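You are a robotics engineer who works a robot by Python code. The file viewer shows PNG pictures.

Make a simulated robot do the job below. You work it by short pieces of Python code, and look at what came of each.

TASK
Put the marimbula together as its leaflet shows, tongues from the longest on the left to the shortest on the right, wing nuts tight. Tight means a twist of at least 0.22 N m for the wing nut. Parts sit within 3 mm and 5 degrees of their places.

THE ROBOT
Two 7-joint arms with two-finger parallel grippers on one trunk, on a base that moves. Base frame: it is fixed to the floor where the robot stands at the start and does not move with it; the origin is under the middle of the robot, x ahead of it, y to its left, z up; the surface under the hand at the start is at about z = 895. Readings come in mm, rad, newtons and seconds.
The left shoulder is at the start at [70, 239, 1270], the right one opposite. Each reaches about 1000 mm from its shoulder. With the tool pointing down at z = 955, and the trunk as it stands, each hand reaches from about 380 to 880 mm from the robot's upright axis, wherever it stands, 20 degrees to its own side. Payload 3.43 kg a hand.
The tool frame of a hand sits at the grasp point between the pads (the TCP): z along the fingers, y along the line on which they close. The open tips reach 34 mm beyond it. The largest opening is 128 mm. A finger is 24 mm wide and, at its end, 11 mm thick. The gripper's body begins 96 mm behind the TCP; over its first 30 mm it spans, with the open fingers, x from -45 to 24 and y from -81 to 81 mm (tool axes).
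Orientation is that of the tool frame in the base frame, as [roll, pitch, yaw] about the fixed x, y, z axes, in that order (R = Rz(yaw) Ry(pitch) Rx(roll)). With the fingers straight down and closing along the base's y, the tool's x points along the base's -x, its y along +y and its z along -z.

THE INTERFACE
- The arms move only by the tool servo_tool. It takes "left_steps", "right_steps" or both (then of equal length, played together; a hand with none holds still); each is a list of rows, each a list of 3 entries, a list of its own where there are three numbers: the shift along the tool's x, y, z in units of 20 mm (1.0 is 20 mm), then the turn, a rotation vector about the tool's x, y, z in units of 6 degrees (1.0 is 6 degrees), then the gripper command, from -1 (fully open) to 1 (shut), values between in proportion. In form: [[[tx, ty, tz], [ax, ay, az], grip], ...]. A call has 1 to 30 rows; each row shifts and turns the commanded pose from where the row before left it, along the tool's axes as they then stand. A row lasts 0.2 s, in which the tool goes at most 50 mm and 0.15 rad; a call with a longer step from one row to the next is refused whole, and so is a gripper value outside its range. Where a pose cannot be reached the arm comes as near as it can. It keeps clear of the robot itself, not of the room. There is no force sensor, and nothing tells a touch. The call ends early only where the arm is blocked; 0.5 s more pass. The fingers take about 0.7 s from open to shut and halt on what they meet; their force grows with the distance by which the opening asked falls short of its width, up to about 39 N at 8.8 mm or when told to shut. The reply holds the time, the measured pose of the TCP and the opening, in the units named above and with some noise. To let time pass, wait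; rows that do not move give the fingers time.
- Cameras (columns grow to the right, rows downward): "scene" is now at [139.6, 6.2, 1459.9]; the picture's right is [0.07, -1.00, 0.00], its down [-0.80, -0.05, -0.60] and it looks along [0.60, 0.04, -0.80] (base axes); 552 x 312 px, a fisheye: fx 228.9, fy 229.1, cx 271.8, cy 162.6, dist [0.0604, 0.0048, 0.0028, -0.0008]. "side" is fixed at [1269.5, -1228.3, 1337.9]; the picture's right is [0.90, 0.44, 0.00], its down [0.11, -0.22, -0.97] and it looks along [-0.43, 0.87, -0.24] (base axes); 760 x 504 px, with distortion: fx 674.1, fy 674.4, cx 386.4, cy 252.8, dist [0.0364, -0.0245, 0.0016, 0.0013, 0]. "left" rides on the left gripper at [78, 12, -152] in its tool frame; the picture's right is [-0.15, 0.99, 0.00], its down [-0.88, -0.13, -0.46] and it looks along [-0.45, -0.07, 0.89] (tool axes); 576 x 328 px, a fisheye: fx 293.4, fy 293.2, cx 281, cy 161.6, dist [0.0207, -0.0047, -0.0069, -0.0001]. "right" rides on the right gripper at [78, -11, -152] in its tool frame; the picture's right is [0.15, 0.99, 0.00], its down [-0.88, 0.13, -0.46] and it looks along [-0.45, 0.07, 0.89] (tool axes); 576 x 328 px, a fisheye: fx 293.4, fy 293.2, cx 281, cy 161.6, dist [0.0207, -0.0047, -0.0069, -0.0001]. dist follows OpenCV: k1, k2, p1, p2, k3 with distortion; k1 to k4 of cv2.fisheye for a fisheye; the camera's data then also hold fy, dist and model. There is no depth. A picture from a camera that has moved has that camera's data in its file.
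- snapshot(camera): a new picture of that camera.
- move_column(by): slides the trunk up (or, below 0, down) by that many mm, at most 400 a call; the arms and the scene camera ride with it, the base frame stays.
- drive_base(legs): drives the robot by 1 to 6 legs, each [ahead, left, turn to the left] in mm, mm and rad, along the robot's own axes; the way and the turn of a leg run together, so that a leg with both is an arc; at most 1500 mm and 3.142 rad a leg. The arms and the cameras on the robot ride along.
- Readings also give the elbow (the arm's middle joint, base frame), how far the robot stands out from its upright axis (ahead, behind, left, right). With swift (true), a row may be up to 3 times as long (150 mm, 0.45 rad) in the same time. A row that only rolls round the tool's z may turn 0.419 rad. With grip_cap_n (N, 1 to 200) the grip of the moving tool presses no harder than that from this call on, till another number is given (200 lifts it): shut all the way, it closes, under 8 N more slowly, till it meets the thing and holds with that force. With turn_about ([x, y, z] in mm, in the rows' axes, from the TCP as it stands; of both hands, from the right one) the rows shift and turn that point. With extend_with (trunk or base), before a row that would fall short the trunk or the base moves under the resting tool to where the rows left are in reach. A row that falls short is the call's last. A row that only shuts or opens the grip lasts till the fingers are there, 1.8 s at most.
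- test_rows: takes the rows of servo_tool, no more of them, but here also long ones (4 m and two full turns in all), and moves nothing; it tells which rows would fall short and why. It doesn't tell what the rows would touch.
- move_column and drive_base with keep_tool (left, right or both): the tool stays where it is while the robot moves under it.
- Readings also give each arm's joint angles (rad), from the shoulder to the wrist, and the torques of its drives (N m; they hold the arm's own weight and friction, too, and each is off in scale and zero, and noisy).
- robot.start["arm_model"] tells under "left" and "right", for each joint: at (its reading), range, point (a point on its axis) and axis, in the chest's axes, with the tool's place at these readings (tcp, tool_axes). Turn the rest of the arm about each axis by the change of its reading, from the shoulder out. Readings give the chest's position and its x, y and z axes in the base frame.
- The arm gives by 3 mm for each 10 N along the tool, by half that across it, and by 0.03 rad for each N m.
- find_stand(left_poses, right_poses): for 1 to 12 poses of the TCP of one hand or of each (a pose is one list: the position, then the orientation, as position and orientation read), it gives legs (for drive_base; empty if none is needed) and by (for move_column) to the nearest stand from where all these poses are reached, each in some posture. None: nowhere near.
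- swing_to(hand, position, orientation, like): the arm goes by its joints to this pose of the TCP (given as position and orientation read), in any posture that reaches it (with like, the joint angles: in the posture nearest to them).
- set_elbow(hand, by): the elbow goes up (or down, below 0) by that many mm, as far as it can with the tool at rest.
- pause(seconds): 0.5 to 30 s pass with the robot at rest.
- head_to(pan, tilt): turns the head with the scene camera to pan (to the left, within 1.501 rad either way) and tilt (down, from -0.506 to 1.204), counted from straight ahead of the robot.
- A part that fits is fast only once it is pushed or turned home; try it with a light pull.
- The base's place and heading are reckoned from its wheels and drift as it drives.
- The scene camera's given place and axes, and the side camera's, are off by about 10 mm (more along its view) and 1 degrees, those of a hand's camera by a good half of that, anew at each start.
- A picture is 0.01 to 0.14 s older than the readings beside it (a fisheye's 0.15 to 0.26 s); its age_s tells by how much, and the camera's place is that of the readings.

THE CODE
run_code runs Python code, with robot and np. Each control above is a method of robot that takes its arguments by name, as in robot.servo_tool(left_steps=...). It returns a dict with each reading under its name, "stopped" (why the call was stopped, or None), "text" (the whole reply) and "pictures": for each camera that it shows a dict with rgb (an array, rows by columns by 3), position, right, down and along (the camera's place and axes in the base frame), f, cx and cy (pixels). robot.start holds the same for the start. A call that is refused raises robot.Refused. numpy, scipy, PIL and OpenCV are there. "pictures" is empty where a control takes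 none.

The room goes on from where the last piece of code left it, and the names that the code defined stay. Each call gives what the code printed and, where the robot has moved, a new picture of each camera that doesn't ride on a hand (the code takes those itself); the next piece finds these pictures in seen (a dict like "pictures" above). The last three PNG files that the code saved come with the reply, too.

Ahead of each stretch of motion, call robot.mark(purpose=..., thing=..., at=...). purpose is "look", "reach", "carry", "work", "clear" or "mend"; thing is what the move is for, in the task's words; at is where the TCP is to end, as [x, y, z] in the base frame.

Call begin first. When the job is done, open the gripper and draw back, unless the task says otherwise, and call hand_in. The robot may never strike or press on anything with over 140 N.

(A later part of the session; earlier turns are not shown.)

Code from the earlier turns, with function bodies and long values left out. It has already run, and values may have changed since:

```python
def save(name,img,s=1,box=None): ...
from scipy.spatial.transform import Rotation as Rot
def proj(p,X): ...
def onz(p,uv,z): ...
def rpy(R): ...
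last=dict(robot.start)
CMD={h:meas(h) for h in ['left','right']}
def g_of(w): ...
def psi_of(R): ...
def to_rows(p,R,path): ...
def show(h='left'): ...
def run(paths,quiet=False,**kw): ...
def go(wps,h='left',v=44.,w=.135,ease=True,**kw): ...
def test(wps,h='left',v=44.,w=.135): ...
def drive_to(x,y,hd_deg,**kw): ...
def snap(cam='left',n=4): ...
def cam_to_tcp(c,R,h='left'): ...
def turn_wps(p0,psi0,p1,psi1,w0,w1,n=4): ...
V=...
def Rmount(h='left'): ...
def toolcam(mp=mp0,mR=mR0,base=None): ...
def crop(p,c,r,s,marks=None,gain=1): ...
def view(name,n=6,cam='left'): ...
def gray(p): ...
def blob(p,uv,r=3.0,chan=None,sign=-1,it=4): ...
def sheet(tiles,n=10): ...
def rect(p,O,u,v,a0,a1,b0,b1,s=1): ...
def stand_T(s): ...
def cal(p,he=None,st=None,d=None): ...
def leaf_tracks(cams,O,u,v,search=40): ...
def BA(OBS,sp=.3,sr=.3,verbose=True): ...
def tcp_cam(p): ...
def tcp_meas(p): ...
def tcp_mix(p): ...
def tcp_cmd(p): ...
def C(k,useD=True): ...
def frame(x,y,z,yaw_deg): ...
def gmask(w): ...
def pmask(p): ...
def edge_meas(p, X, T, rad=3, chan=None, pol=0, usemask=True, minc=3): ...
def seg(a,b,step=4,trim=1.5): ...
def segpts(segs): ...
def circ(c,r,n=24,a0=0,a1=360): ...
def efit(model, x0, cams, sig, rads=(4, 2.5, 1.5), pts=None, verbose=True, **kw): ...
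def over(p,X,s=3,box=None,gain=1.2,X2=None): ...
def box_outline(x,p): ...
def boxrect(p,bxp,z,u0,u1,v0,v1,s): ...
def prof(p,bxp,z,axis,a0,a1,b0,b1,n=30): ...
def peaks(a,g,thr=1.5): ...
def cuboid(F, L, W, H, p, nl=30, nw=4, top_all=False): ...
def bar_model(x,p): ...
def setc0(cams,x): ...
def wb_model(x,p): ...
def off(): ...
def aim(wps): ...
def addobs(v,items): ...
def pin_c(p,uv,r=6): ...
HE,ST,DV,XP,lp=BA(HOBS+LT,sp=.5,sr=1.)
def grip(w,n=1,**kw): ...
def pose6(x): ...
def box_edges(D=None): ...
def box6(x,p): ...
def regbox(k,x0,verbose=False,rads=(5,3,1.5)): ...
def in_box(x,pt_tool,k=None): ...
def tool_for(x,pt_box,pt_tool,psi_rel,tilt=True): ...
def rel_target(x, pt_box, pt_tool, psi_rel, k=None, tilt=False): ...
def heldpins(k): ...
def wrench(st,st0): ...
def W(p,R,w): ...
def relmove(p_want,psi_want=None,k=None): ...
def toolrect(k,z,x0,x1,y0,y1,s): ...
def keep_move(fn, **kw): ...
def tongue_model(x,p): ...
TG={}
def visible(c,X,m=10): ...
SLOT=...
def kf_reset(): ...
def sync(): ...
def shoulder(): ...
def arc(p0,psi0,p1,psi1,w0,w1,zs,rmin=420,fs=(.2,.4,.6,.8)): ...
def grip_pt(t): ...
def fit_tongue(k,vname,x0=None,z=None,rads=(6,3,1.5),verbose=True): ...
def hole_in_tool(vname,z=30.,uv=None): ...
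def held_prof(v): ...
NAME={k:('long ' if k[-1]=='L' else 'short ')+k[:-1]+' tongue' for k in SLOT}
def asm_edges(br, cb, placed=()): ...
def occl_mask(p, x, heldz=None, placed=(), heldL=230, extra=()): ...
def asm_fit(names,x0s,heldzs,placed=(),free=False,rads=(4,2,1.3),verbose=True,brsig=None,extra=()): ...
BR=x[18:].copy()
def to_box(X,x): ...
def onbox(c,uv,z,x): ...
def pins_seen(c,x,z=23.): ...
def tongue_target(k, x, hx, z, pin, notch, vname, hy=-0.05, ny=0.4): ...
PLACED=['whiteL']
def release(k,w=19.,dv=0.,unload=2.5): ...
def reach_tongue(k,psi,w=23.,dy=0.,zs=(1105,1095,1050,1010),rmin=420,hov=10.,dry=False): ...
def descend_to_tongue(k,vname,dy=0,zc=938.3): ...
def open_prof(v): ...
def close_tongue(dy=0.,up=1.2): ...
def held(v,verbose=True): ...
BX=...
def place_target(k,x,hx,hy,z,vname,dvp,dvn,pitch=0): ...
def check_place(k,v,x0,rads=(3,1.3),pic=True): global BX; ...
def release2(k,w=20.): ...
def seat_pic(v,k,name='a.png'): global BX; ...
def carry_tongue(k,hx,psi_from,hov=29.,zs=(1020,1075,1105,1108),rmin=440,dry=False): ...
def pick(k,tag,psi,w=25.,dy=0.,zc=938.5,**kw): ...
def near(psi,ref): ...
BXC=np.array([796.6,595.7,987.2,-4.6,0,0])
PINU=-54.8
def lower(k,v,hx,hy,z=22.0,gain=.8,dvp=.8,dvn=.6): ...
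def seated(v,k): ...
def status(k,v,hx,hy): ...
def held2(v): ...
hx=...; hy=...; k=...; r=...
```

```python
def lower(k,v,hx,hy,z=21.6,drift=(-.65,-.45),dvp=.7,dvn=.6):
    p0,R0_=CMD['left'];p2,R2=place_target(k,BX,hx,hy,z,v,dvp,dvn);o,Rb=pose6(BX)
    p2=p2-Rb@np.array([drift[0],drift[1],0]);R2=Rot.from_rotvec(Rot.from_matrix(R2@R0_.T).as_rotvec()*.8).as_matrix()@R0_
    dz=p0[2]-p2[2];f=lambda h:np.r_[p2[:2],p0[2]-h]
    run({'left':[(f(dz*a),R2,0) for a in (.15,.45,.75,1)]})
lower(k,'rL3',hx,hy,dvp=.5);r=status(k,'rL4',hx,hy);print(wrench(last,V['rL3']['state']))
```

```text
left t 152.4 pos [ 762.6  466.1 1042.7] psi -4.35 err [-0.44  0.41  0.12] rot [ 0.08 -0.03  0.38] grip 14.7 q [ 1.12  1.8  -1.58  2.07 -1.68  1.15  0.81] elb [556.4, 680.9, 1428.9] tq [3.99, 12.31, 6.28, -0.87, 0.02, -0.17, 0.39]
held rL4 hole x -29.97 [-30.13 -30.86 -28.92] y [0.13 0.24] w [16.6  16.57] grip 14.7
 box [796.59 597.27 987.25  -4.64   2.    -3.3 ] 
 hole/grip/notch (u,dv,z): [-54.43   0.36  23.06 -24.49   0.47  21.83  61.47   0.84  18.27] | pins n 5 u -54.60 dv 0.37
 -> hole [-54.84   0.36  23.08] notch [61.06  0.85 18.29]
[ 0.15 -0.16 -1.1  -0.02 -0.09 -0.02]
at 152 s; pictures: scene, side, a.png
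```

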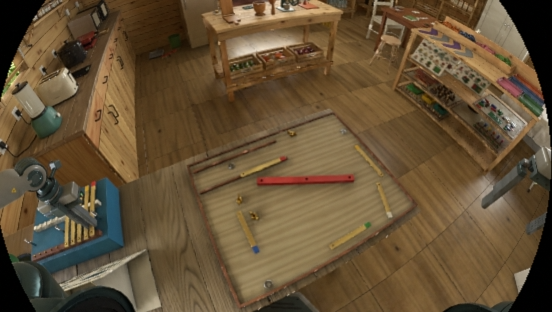

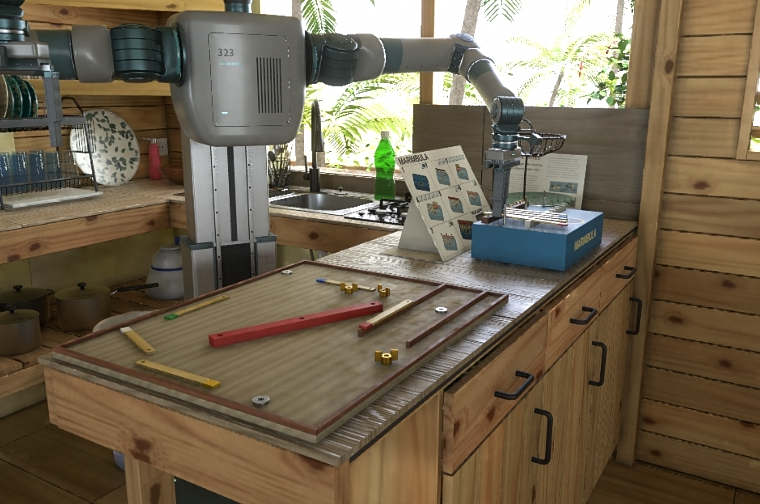

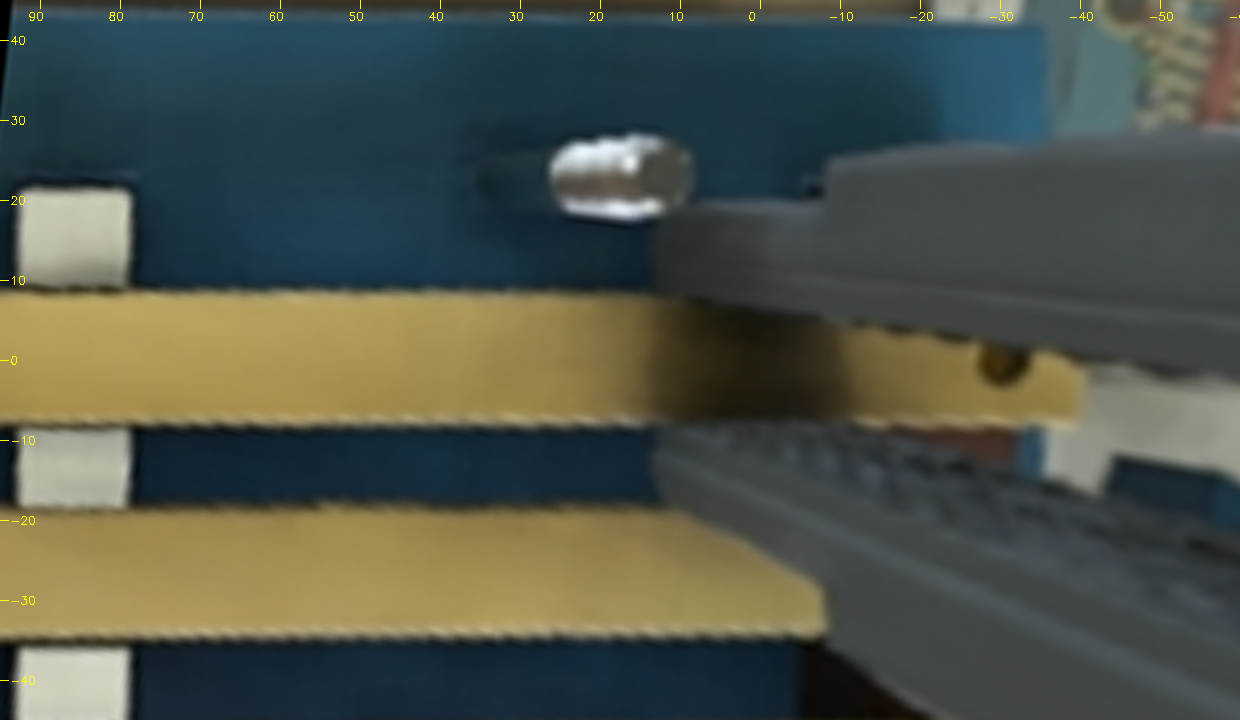

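```python
release2(k);seat_pic('rL5',k,'b.png')
if seated('rL5',k):
    k='redS';TG[k][2]=922.4
    if reach_tongue(k,-94.06,25.,0,zs=(1105,1095,1060,1025)):
        view('rS0');save('c.png',V['rS0']['rgb'],2);save('a.png',toolrect('rS0',40,-60,95,-45,45,8));print(fit_tongue(k,'rS0'))
```

```text
left t 153.2 pos [ 762.7  466.3 1042.9] psi -4.41 err [-0.34  0.61  0.32] rot [0.09 0.03 0.32] grip 19.9 q [ 1.12  1.8  -1.58  2.07 -1.68  1.15  0.81] elb [556.4, 680.9, 1428.9] tq [4.64, 11.91, 5.88, -0.93, -0.08, 0.04, 0.42]
 end/hole [(-64.75, -13.4), (-59.5, -21.3), (-57.5, 15.5), (-55.0, -38.0), (-52.0, 36.4)] 
 sides at notch [(-142.5, -61.3), (-141.5, 14.9), (-125.75, -89.2), (-124.25, 114.8)] 
 sides mid [(-142.25, 64.8), (-127.0, 15.9), (-125.75, -86.4)]
 hole front edge at -52.0 38.76322363210272
18 every row is in reach
left t 158.6 pos [744.  -94.1 962.8] psi -94.14 err [-0.06  1.02  0.4 ] rot [-0.24 -0.07 -0.08] grip 24.5 q [ 1.2   0.5  -1.55  1.63 -1.92  1.42  0.1 ] elb [768.2, 244.8, 1257.1] tq [25.38, 2.98, 6.88, 1.82, 0.05, 0.01, 0.46]
redS hole [744.25 -66.32 922.4 ] fit [744.3  -66.27 -94.29  16.14]
[744.3  -66.27 922.4  -94.29 177.  ]
at 159 s; pictures: scene, side, b.png, c.png, a.png
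```

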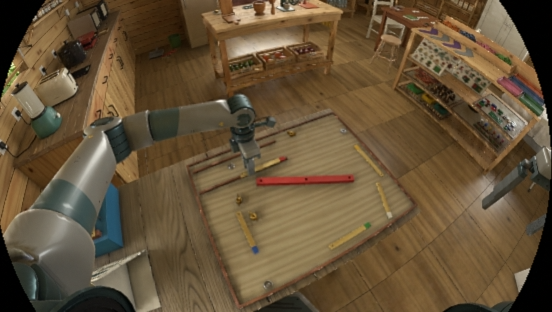

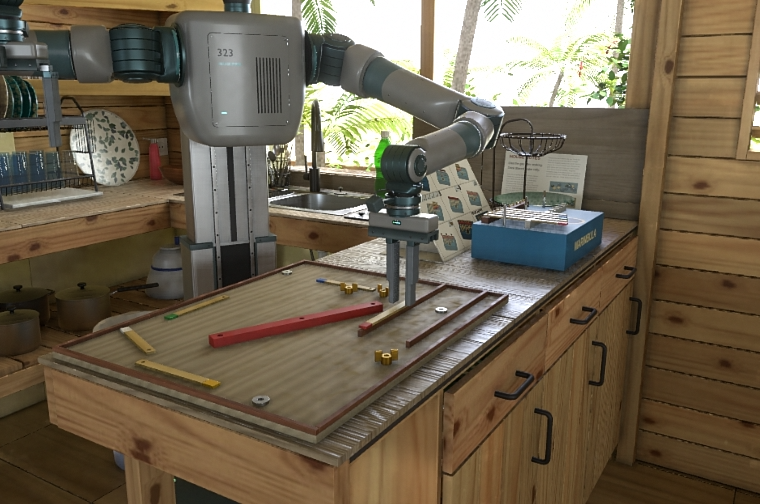

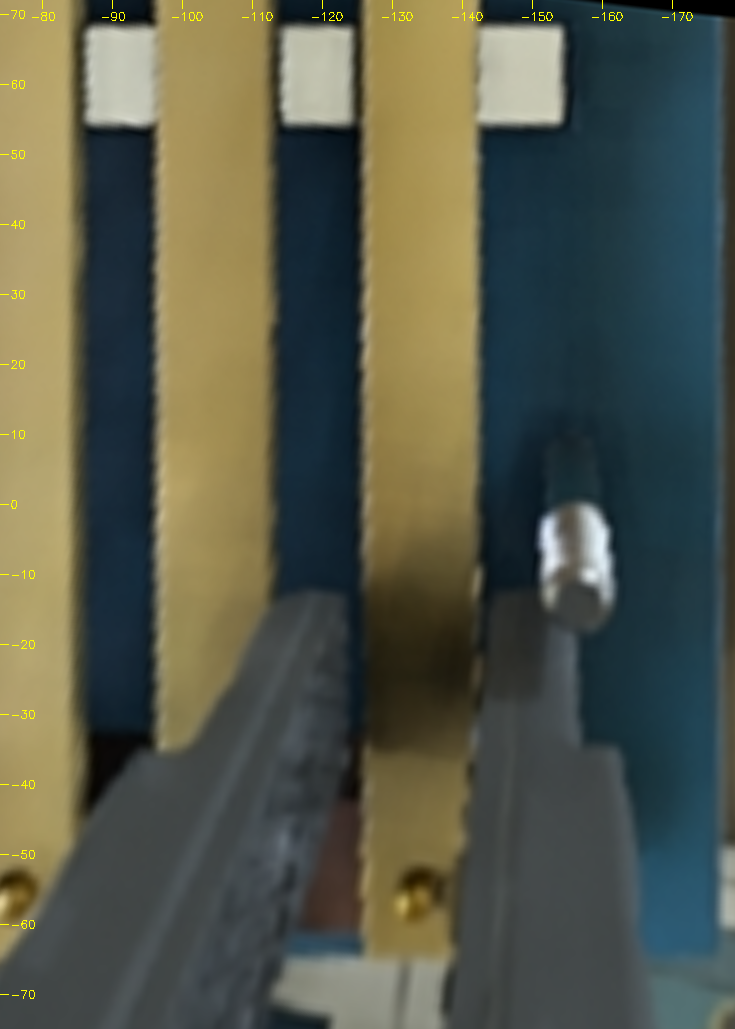

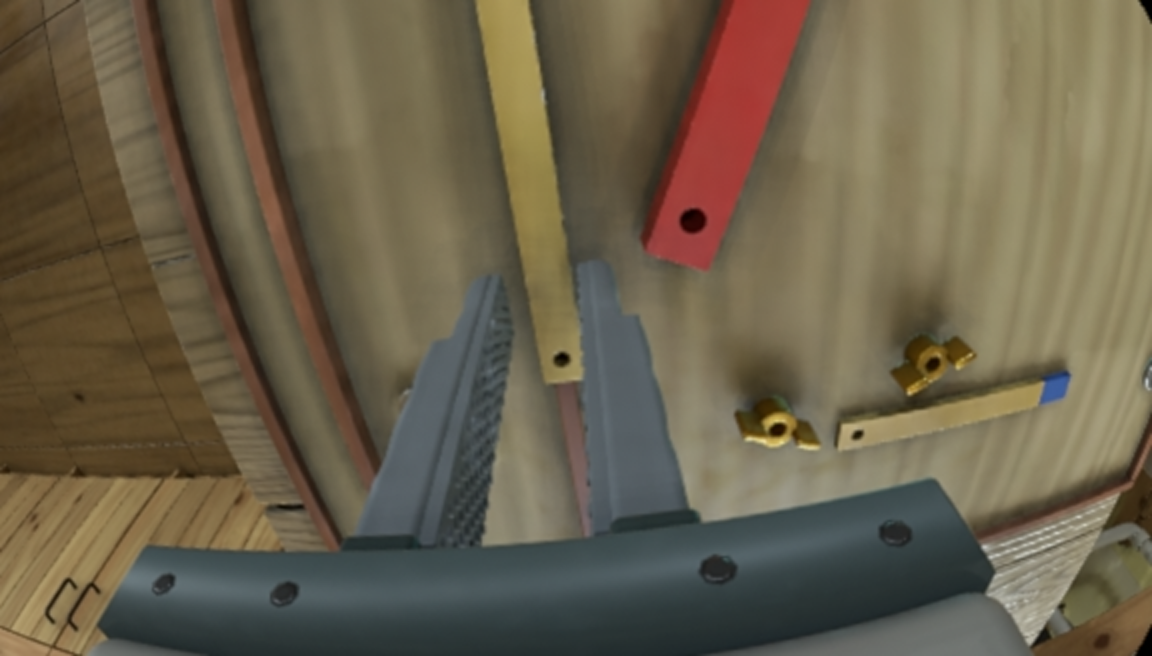

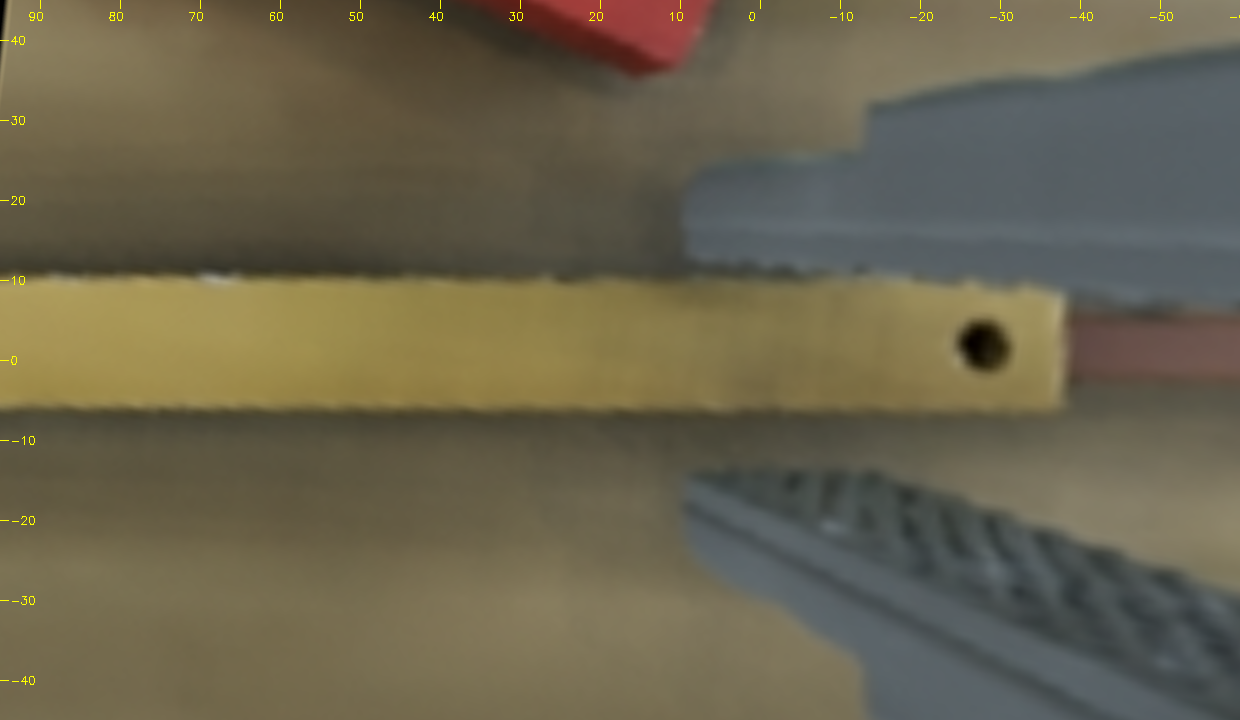

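```python
descend_to_tongue(k,'rS0',0,951.2);view('rS1');open_prof('rS1');save('a.png',toolrect('rS1',30,-60,95,-45,45,8))
# height of the hand from the holes of things on the tray, compared with the hover picture
for v in ['rS0','rS1']:
    c=C(v);print(v,[ (n,onz(c,blob(c,proj(c,XP[n])[0],r,chan=ch),XP[n][2])) for n,r,ch in [('rbL',7,(1,0,0)),('blueS',3.5,None)]])
print(XP['rbL'],XP['blueS'])
```

```text
redS hole [744.25 -66.32 922.4 ] fit [744.3  -66.27 -94.29  16.14]
left t 159.7 pos [744.5 -95.5 951.9] psi -94.14 err [2.33 0.62 0.7 ] rot [-0.09  0.05  0.08] grip 24.5 q [ 1.18  0.5  -1.56  1.61 -1.93  1.41  0.09] elb [767.3, 242.2, 1254.4] tq [25.17, 2.21, 7.69, 1.18, 0.05, -0.16, 0.4]
 sides [(-7.5, 39.8), (8.5, -38.1)]
rS0 [('rbL', array([ 688.52, -109.41,  921.09])), ('blueS', array([618.01,  13.4 , 909.7 ]))]
rS1 [('rbL', array([ 690.76, -109.18,  921.09])), ('blueS', array([620.83,  12.81, 909.7 ]))]
[ 689.7  -110.67  921.09] [619.2   11.21 909.7 ]
at 160 s; pictures: scene, side, a.png
```

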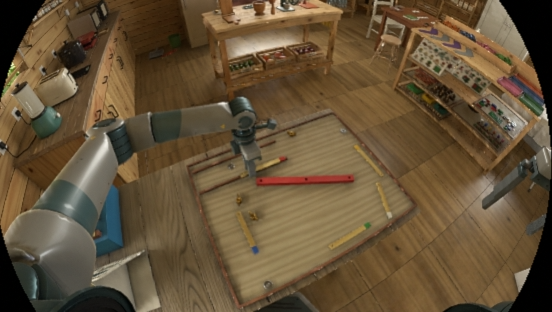

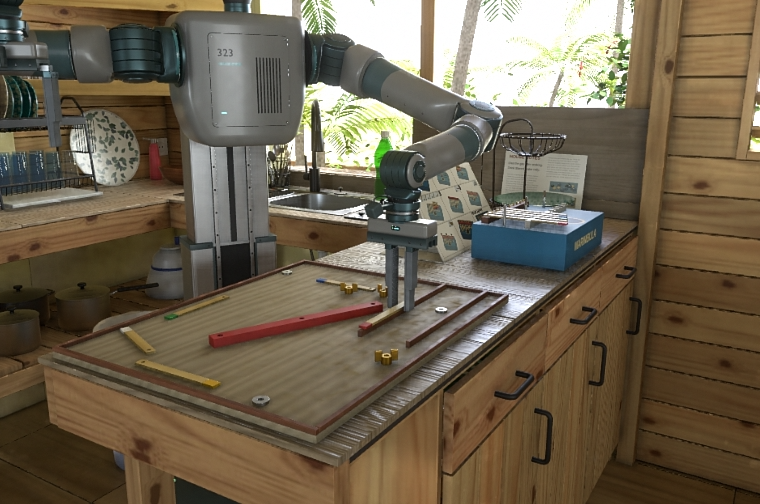

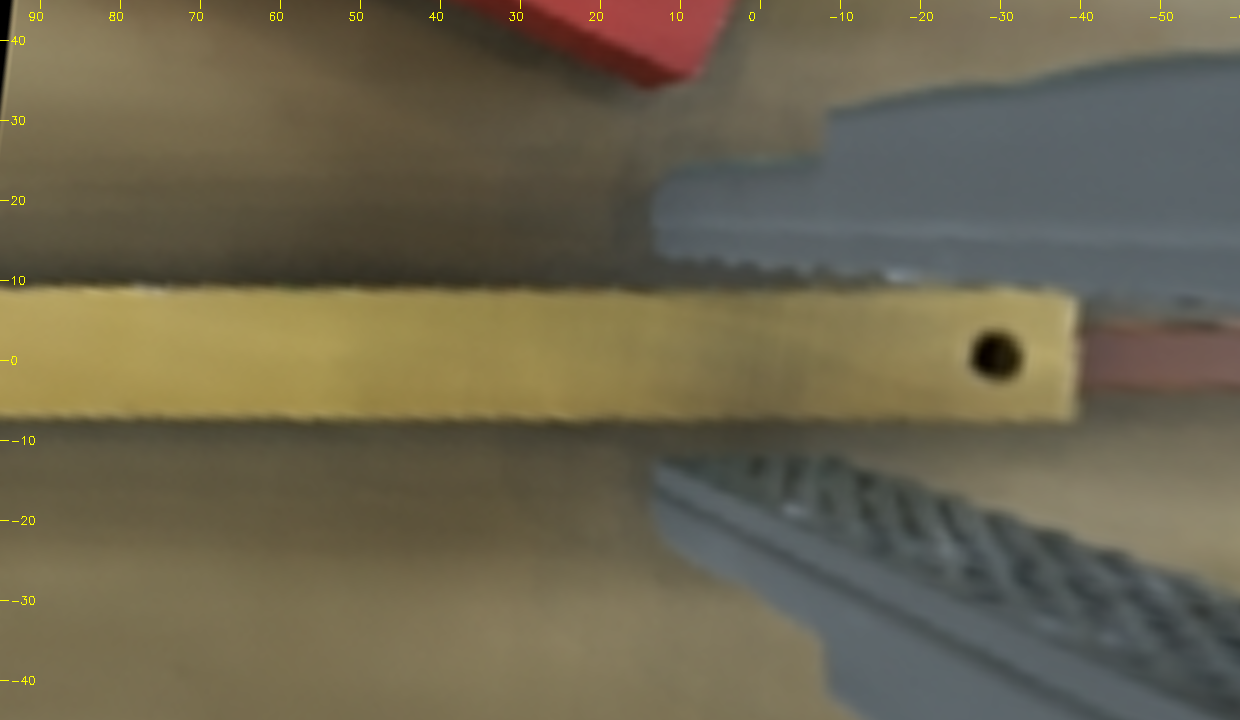

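```python
close_tongue(0,0);view('rS2');hx=held2('rS2');print(hx)
if 14<last['left_grip_width']<15.6 and carry_tongue(k,hx,psi_of(CMD['left'][1]),zs=(1035,1085,1108,1108)):
    _,hy,r=check_place(k,'rS3',BXC,(6,3,1.3));hx=held2('rS3');print(hx,in_box(BX,[hx,0,34])-[0,SLOT[k],0])
```

```text
left t 160.6 pos [744.5 -95.4 951.9] psi -94.02 err [2.33 0.72 0.7 ] rot [-0.04 -0.02  0.19] grip 14.7 q [ 1.18  0.5  -1.56  1.61 -1.93  1.41  0.09] elb [767.3, 242.2, 1254.4] tq [25.72, 2.22, 6.59, 1.55, 0.07, -0.01, 0.34]
held rS2 hole x -30.78 [-30.12 -30.94 -31.28] y [0.04 0.21] w [16.27 16.3 ] grip 14.7
-30.5
21 every row is in reach
left t 166.7 pos [ 773.9  621.7 1049.2] psi -4.53 err [-1.59  1.43  0.2 ] rot [0.33 0.12 0.06] grip 14.7 q [ 1.18  1.95 -1.69  1.78 -1.51  1.11  0.32] elb [495.9, 703.9, 1443.8] tq [0.21, 13.24, 7.33, -1.27, 0.0, -0.16, 0.48]
held rS3 hole x -30.69 [-29.96 -30.88 -31.24] y [-0.02  0.11] w [16.68 16.64] grip 14.7
 box [795.32 597.55 986.24  -4.76   1.49  10.14] 
 hole/grip/notch (u,dv,z): [-55.71   0.37  29.65 -25.03   0.48  28.7   60.23   0.81  26.07] | pins n 2 u -55.30 dv 0.96
held rS3 hole x -30.69 [-29.96 -30.88 -31.24] y [-0.02  0.11] w [16.68 16.64] grip 14.7
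-30.375 [-55.39   0.39  29.64]
at 167 s; pictures: scene, side, a.png
```

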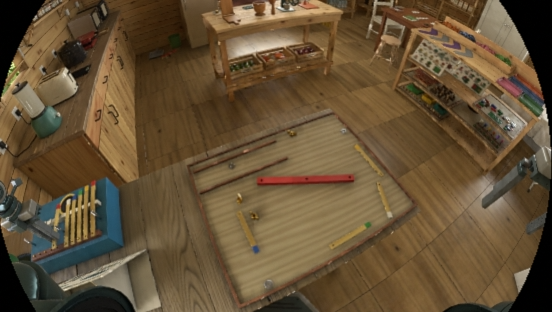

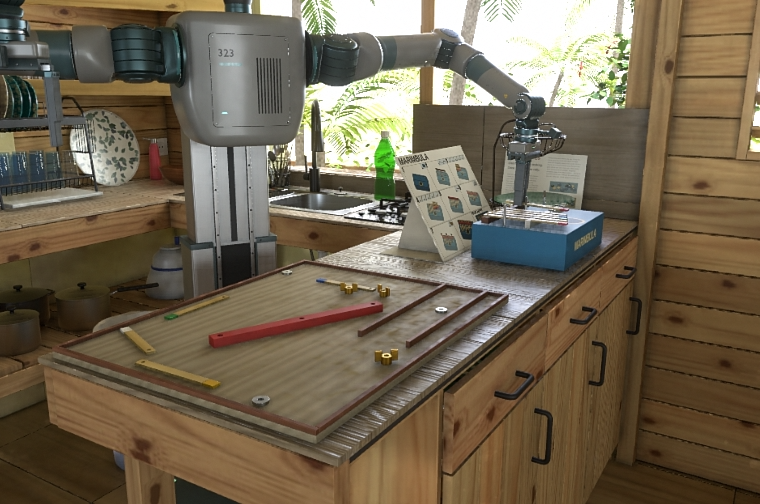

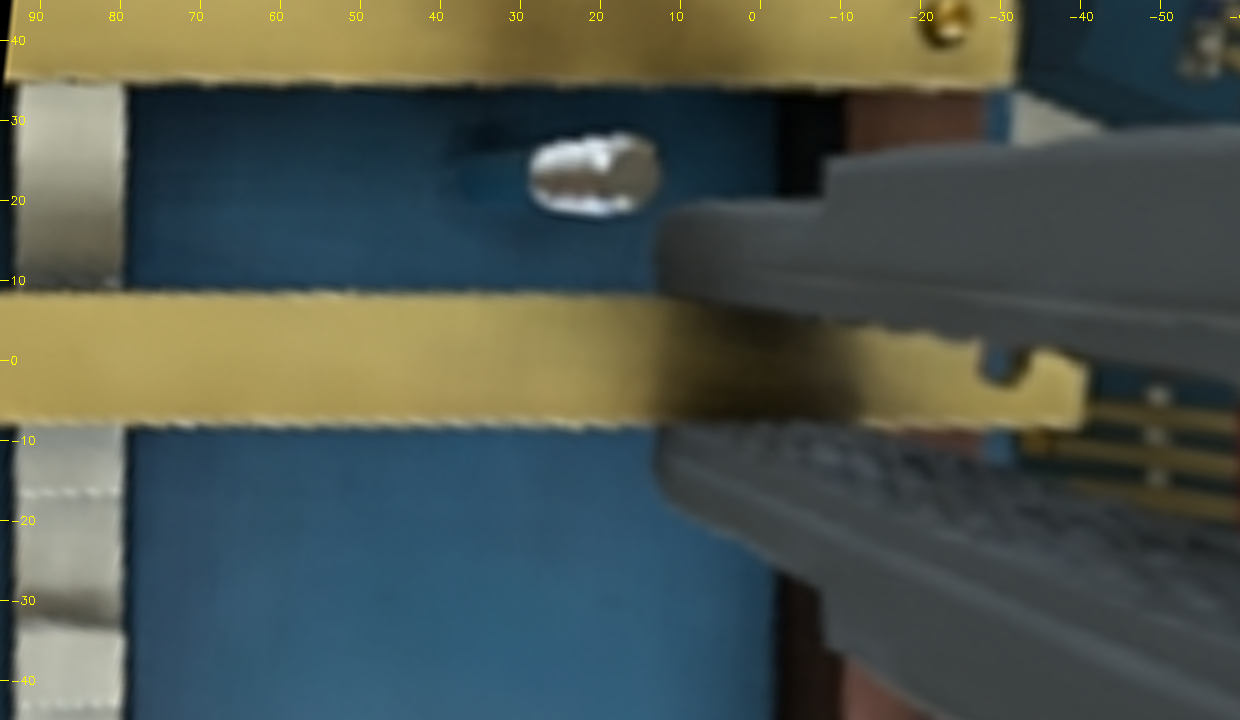

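```python
x,cams,model=asm_fit(['rS3'],[BX],[30],PLACED,rads=(2,1.3));c=cams[0];X,T=model(x,c);m,n,ok=edge_meas(c,X,T,rad=1.5);lab=asm_edges(BR,c['cb'])[2]
e=((m-proj(c,X))*n).sum(1)
for l in set(lab): print(l,(ok&(lab==l)).sum(),np.round(np.median(np.abs(e[ok&(lab==l)])),2))
save('a.png',over(c,X[ok],3,(30,0,530,230),X2=X[~ok]))
for vr in [(62,66),(90,94),(118,122),(143,150),(-38,-34),(-66,-62),(-122,-118)]: print(vr,peaks(*prof(c,x,15.7,0,-72,-30,*vr),4))
```

```text
fit [795.33 597.5  986.23  -4.75   1.92   9.54] 
 sd [0.03 0.07 0.05 0.02 0.52 0.84] med [(196, 0.12)]
box 81 0.12
numpy/_core/fromnumeric.py:3860: RuntimeWarning: Mean of empty slice.
  return _methods._mean(a, axis=axis, dtype=dtype,
numpy/_core/_methods.py:144: RuntimeWarning: invalid value encountered in scalar divide
  ret = ret.dtype.type(ret / rcount)
ring 0 nan
white 66 0.11
groove 21 0.14
pbar 28 0.2
(62, 66) [(-45.5, -8.1), (-42.5, -16.1), (-38.0, -4.1), (-35.25, 21.0)]
(90, 94) [(-68.5, -7.3), (-65.25, 7.1), (-45.5, -33.1), (-35.0, 24.9)]
(118, 122) [(-68.75, 16.9), (-65.25, 4.7), (-45.25, -37.3), (-35.25, 23.6)]
(143, 150) [(-69.0, 35.2), (-62.75, 8.1), (-59.25, -7.8), (-45.25, -35.2), (-40.0, 11.7), (-35.25, 16.1)]
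(-38, -34) [(-70.0, 21.7), (-67.5, -6.5), (-64.25, -9.7), (-45.25, -20.5)]
(-66, -62) [(-68.5, -31.3), (-64.25, -11.6), (-45.0, -18.1)]
(-122, -118) [(-68.5, -11.4), (-64.25, -13.8), (-45.25, -5.4)]
at 167 s; pictures: a.png
```

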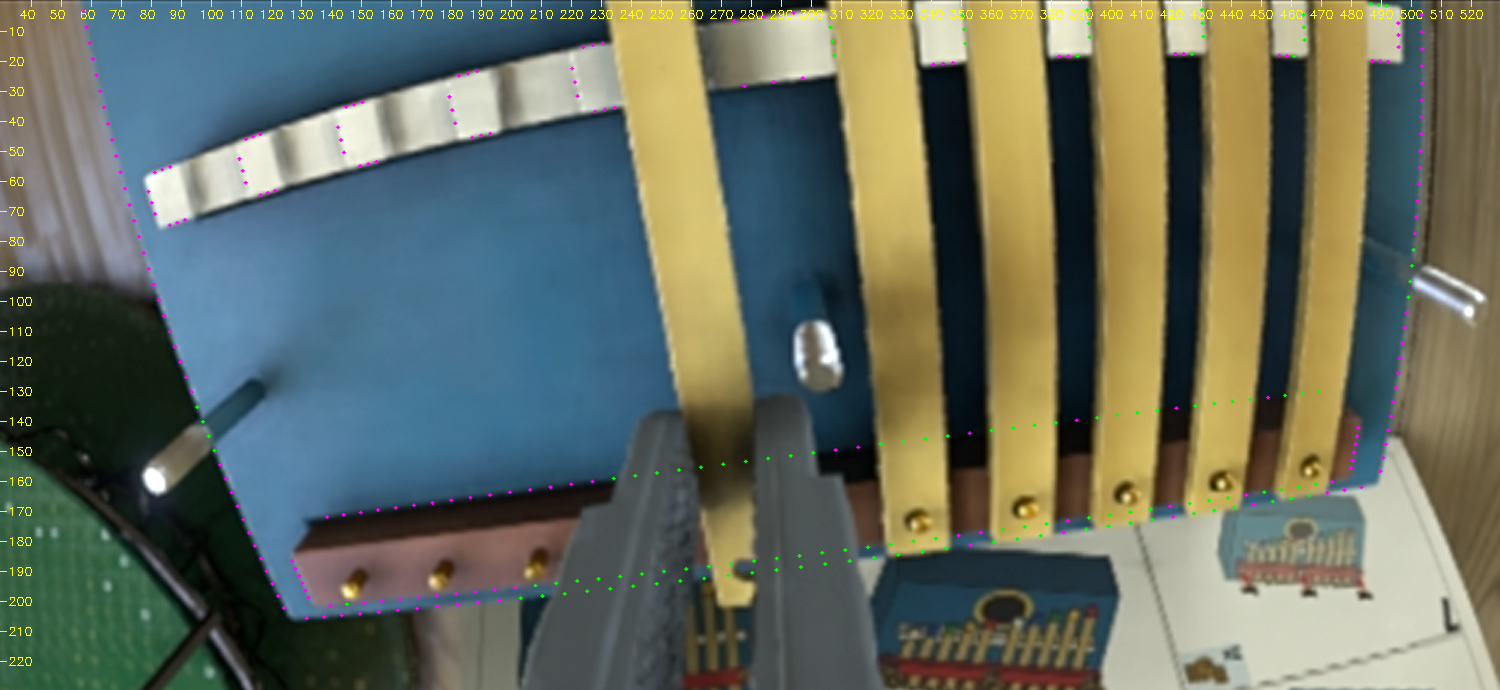

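```python
hx=-30.1;PINU=-55.0
lower(k,'rS3',hx,hy,z=21.0,dvp=.9,dvn=.7);r=status(k,'rS4',hx,hy);print(wrench(last,V['rS3']['state']))
```

```text
left t 168.0 pos [ 775.6  621.3 1042.4] psi -4.64 err [-0.39  0.12  1.9 ] rot [0.31 0.11 0.18] grip 14.7 q [ 1.2   1.94 -1.72  1.76 -1.52  1.11  0.31] elb [500.8, 707.1, 1441.6] tq [-0.79, 10.38, 3.33, -0.73, 0.43, -0.21, 0.41]
held rS4 hole x -30.74 [-30.11 -30.87 -31.23] y [-0.05  0.18] w [16.53 16.53] grip 14.7
 box [796.41 597.23 986.24  -4.79  -0.84   1.51] 
 hole/grip/notch (u,dv,z): [-54.89   0.3   23.39 -24.18   0.37  22.17  61.02   0.57  18.81] | pins n 2 u -55.28 dv 1.51
 -> hole [-54.25   0.31  23.36] notch [61.66  0.59 18.78]
[  0.34  -0.34 -12.26  -0.38   0.32  -0.04]
at 168 s; pictures: scene, side, a.png
```

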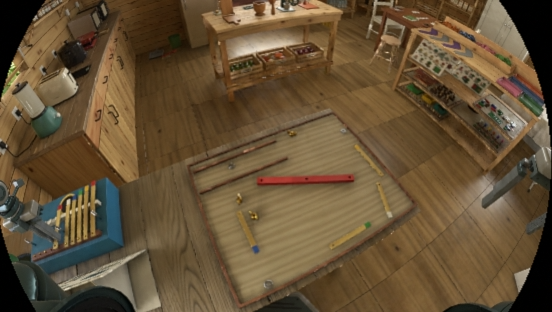

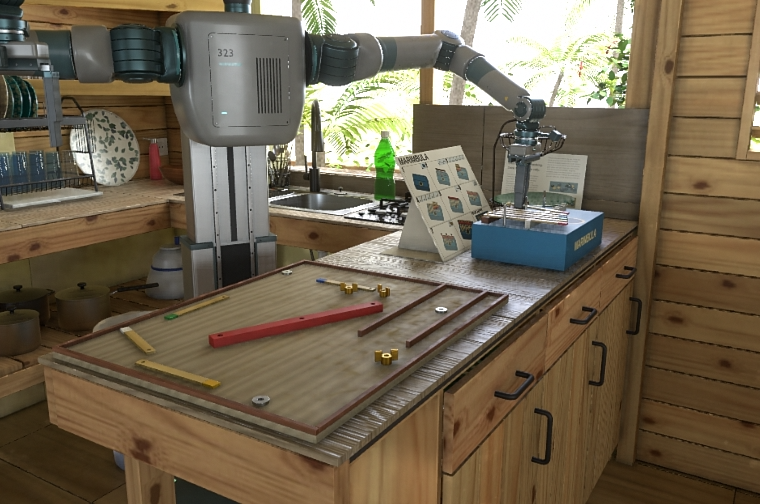

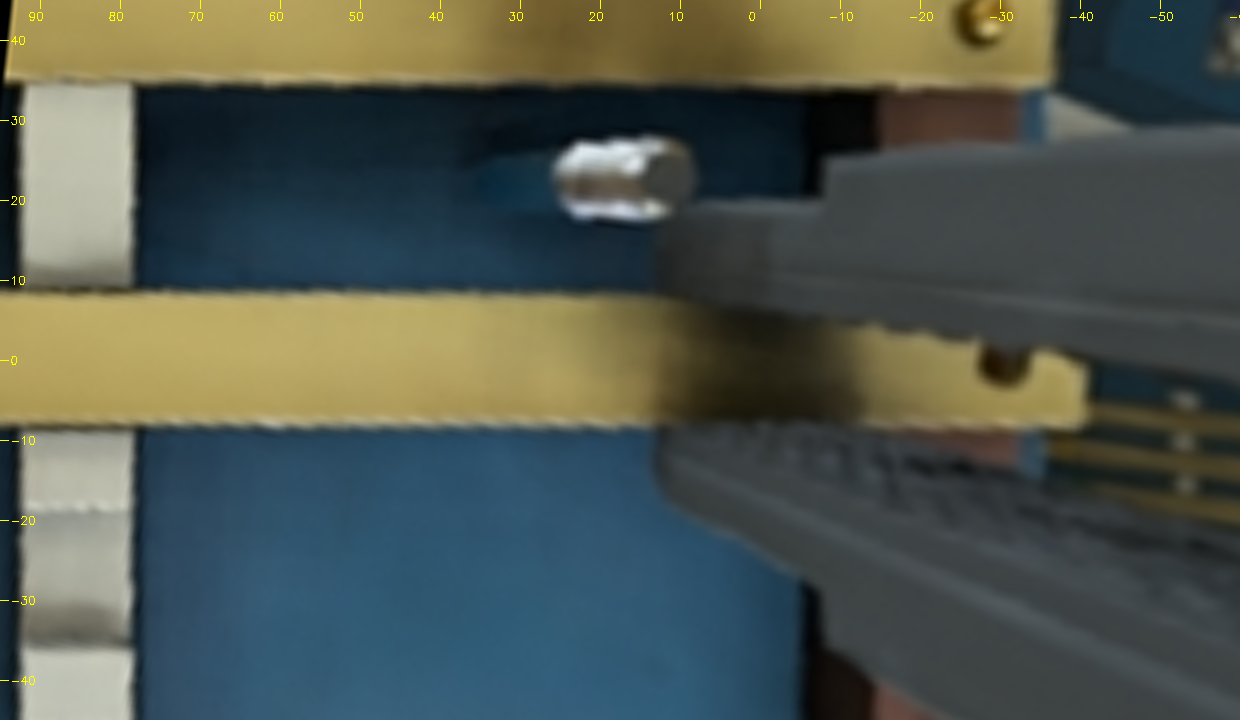

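```python
p,R=CMD['left'];o,Rb=pose6(BX);d=Rb@np.array([-.9,.6,0])
run({'left':[(p+d*.6,R,0),(p+d,R,0)]});r=status(k,'rS5',hx,hy);print(wrench(last,V['rS3']['state']))
```

```text
left t 168.5 pos [ 775.4  621.3 1042.3] psi -4.64 err [ 0.25 -0.55  1.8 ] rot [0.19 0.06 0.19] grip 14.7 q [ 1.2   1.94 -1.72  1.76 -1.52  1.1   0.31] elb [498.2, 705.0, 1441.8] tq [-1.03, 10.82, 4.09, -0.46, 0.13, 0.12, 0.54]
held rS5 hole x -30.83 [-30.21 -30.9  -31.38] y [0.07 0.23] w [16.66 16.44] grip 14.7
 box [796.24 597.19 987.03  -4.75  -0.     4.96] 
 hole/grip/notch (u,dv,z): [-55.04   0.28  22.26 -24.23   0.31  21.18  60.89   0.43  18.19] | pins n 2 u -55.44 dv 1.30
 -> hole [-54.31   0.33  22.23] notch [61.62  0.53 18.17]
[-0.71 -1.38 -9.03  0.32  0.2   0.04]
at 169 s; pictures: scene, side, a.png
```

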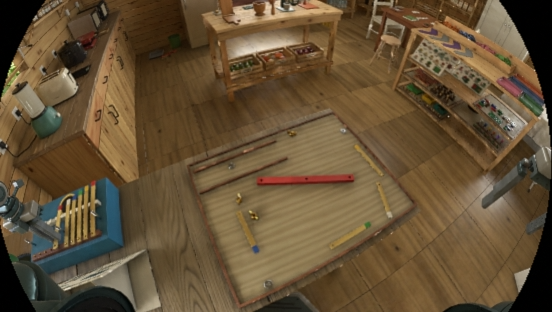

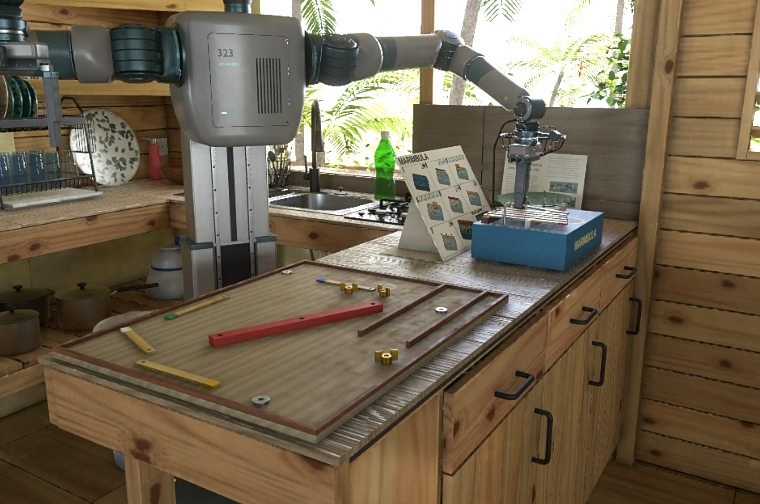

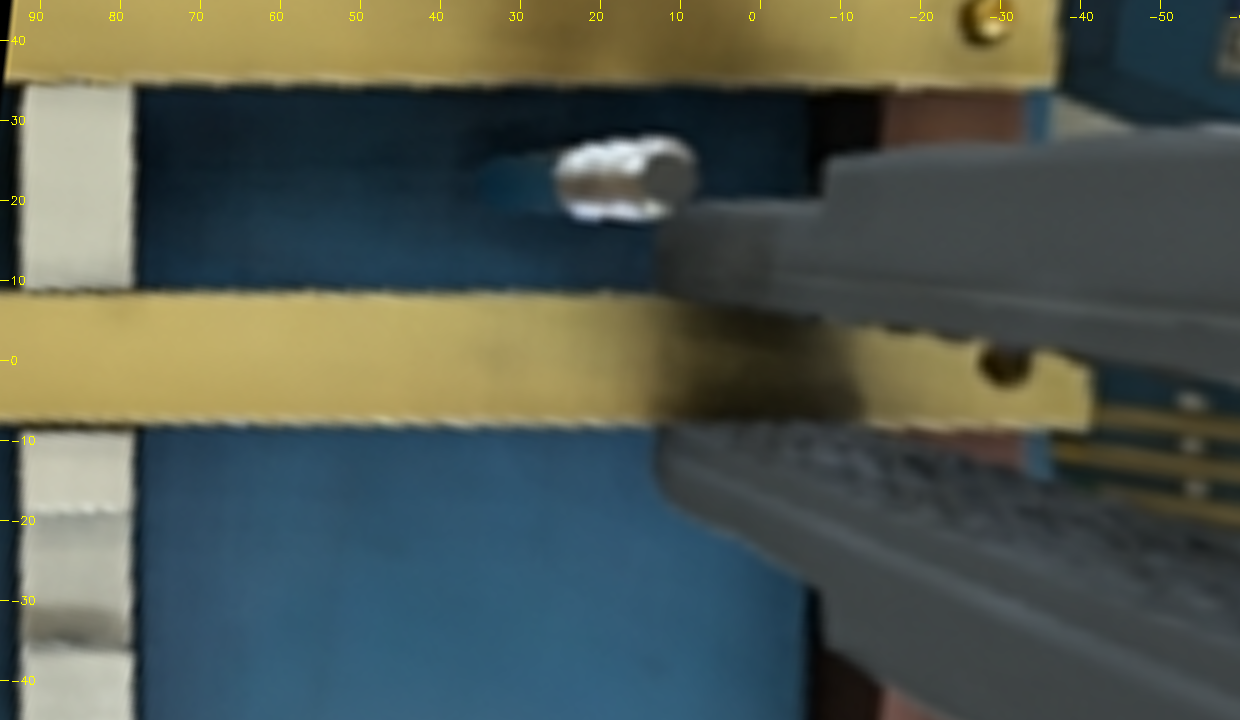

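```python
p,R=CMD['left'];d=Rb@np.array([-.8,.5,0])
run({'left':[(p+d*.6+[0,0,.5],R,0),(p+d+[0,0,.7],R,0)]});r=status(k,'rS6',hx,hy);print(wrench(last,V['rS3']['state']))
```

```text
left t 169.1 pos [ 775.5  620.9 1044. ] psi -4.64 err [ 1.11 -1.51  2.8 ] rot [ 0.05 -0.21  0.19] grip 14.7 q [ 1.2   1.94 -1.72  1.77 -1.52  1.1   0.31] elb [497.6, 707.1, 1440.9] tq [-2.44, 11.61, 3.56, -0.05, 0.27, 0.34, 0.47]
held rS6 hole x -30.94 [-30.47 -30.93 -31.41] y [0.04 0.23] w [16.57 16.42] grip 14.7
 box [796.65 596.63 988.91  -4.79  -1.16   0.88] 
 hole/grip/notch (u,dv,z): [-55.23   0.29  22.17 -24.31   0.35  21.11  60.7    0.54  18.21] | pins n 2 u -55.20 dv 1.24
 -> hole [-54.39   0.34  22.14] notch [61.54  0.62 18.18]
[-2.92 -1.29 -9.14  0.21 -0.03 -0.02]
at 169 s; pictures: scene, side, a.png
```

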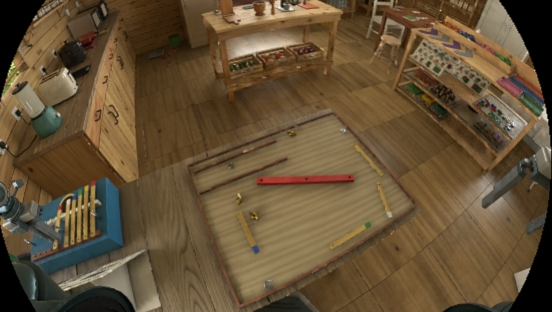

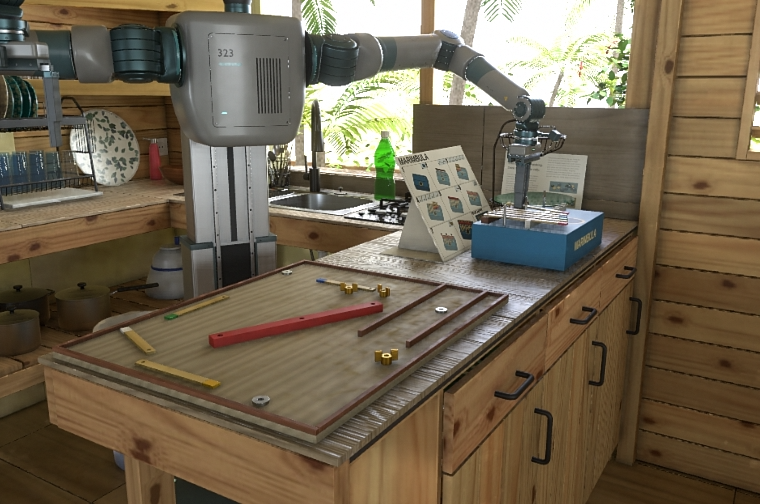

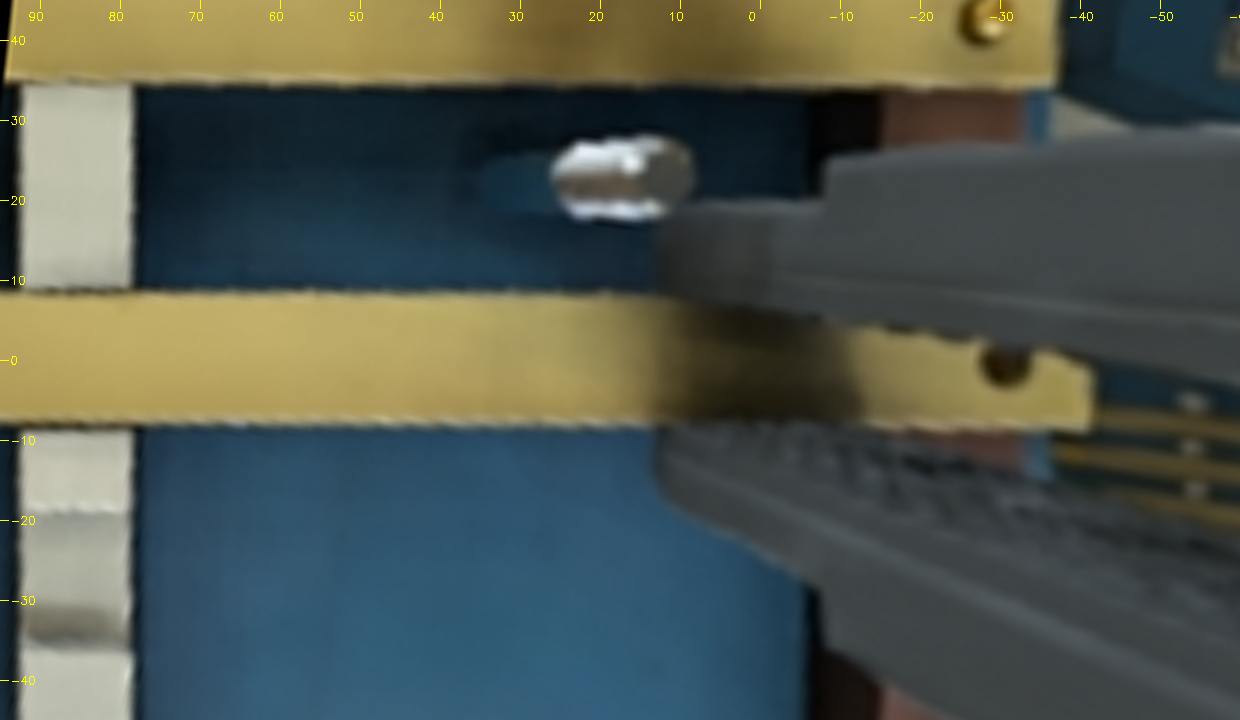

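```python
robot.mark(purpose='mend',thing=NAME[k],at=[float(a) for a in CMD['left'][0]])
p,R=CMD['left'];d=Rb@np.array([.4,-.3,0])
run({'left':[(p+d*.5+[0,0,2],R,0),(p+d+[0,0,3.6],R,0)]});hx=held2('rS6')+.3;print(hx);r=status(k,'rS7',hx,hy);print(wrench(last,V['rS3']['state']))
```

```text
left t 169.8 pos [ 773.7  622.1 1045.3] psi -4.53 err [-1.06  0.02  0.5 ] rot [ 0.05 -0.21  0.31] grip 14.7 q [ 1.2   1.95 -1.72  1.77 -1.52  1.1   0.31] elb [497.6, 705.1, 1441.2] tq [-0.03, 11.22, 6.84, -2.01, 0.11, 0.08, 0.41]
held rS6 hole x -30.94 [-30.47 -30.93 -31.41] y [0.04 0.23] w [16.57 16.42] grip 14.7
-30.325
held rS7 hole x -30.87 [-30.3  -30.91 -31.41] y [-0.03  0.14] w [16.67 16.43] grip 14.7
 box [796.77 597.19 990.14  -4.7   -1.16   1.86] 
 hole/grip/notch (u,dv,z): [-57.11   0.84  22.18 -26.26   0.93  21.16  58.82   1.17  18.34] | pins n 2 u -54.92 dv 1.29
 -> hole [-56.57   0.85  22.16] notch [59.37  1.18 18.32]
[ 2.7   1.08 -1.97 -0.29  0.9  -0.05]
at 170 s; pictures: scene, side, a.png
```

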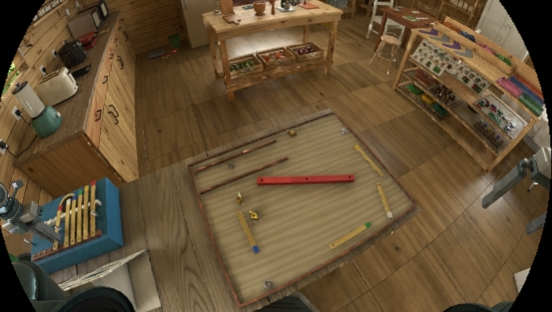

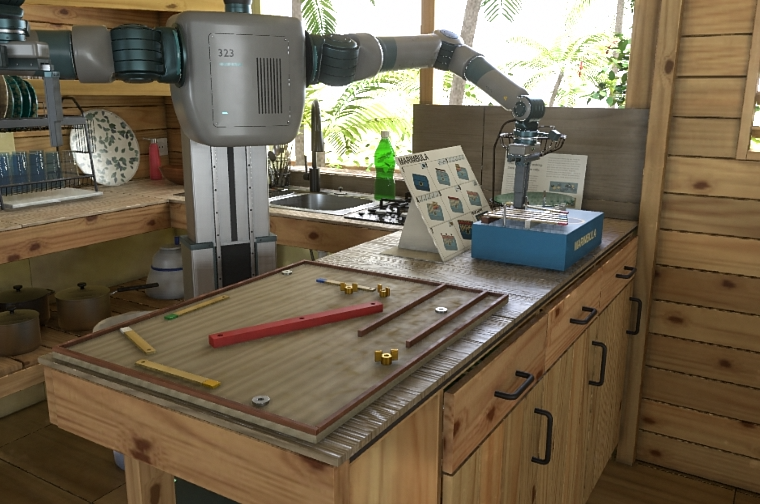

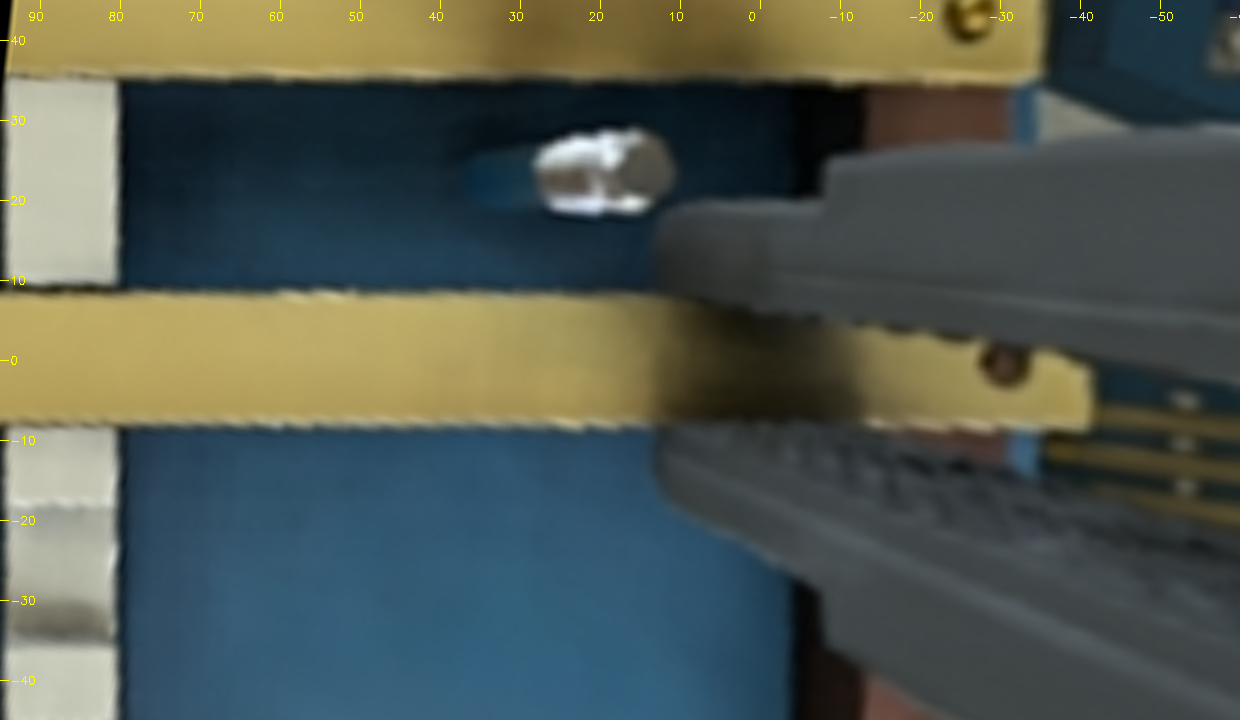

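```python
robot.mark(purpose='carry',thing=NAME[k],at=[float(a) for a in CMD['left'][0]-[0,0,4]])
p,R=CMD['left'];d=Rb@np.array([.3,.1,0])
run({'left':[(p+d+[0,0,-1.5],R,0),(p+d+[0,0,-3.3],R,0),(p+d+[0,0,-4.8],R,0)]});r=status(k,'rS8',hx,hy);print(wrench(last,V['rS3']['state']))
```

```text
left t 170.8 pos [ 773.9  622.5 1042.6] psi -4.53 err [-1.17  0.34  2.6 ] rot [ 0.02 -0.61  0.31] grip 14.7 q [ 1.2   1.95 -1.72  1.77 -1.52  1.09  0.31] elb [496.0, 704.8, 1440.7] tq [0.09, 11.28, 4.97, -1.27, 0.06, -0.14, 0.38]
held rS8 hole x -30.77 [-30.14 -30.89 -31.28] y [0.   0.15] w [16.71 16.47] grip 14.7
 box [796.31 597.59 988.68  -4.68  -1.79   1.84] 
 hole/grip/notch (u,dv,z): [-56.11   0.89  20.73 -25.36   0.96  19.93  59.85   1.16  17.7 ] | pins n 2 u -54.95 dv 1.24
 -> hole [-55.67   0.91  20.72] notch [60.29  1.19 17.69]
[ 1.1   0.32 -7.41 -0.17  0.35 -0.09]
at 171 s; pictures: scene, side, a.png
```

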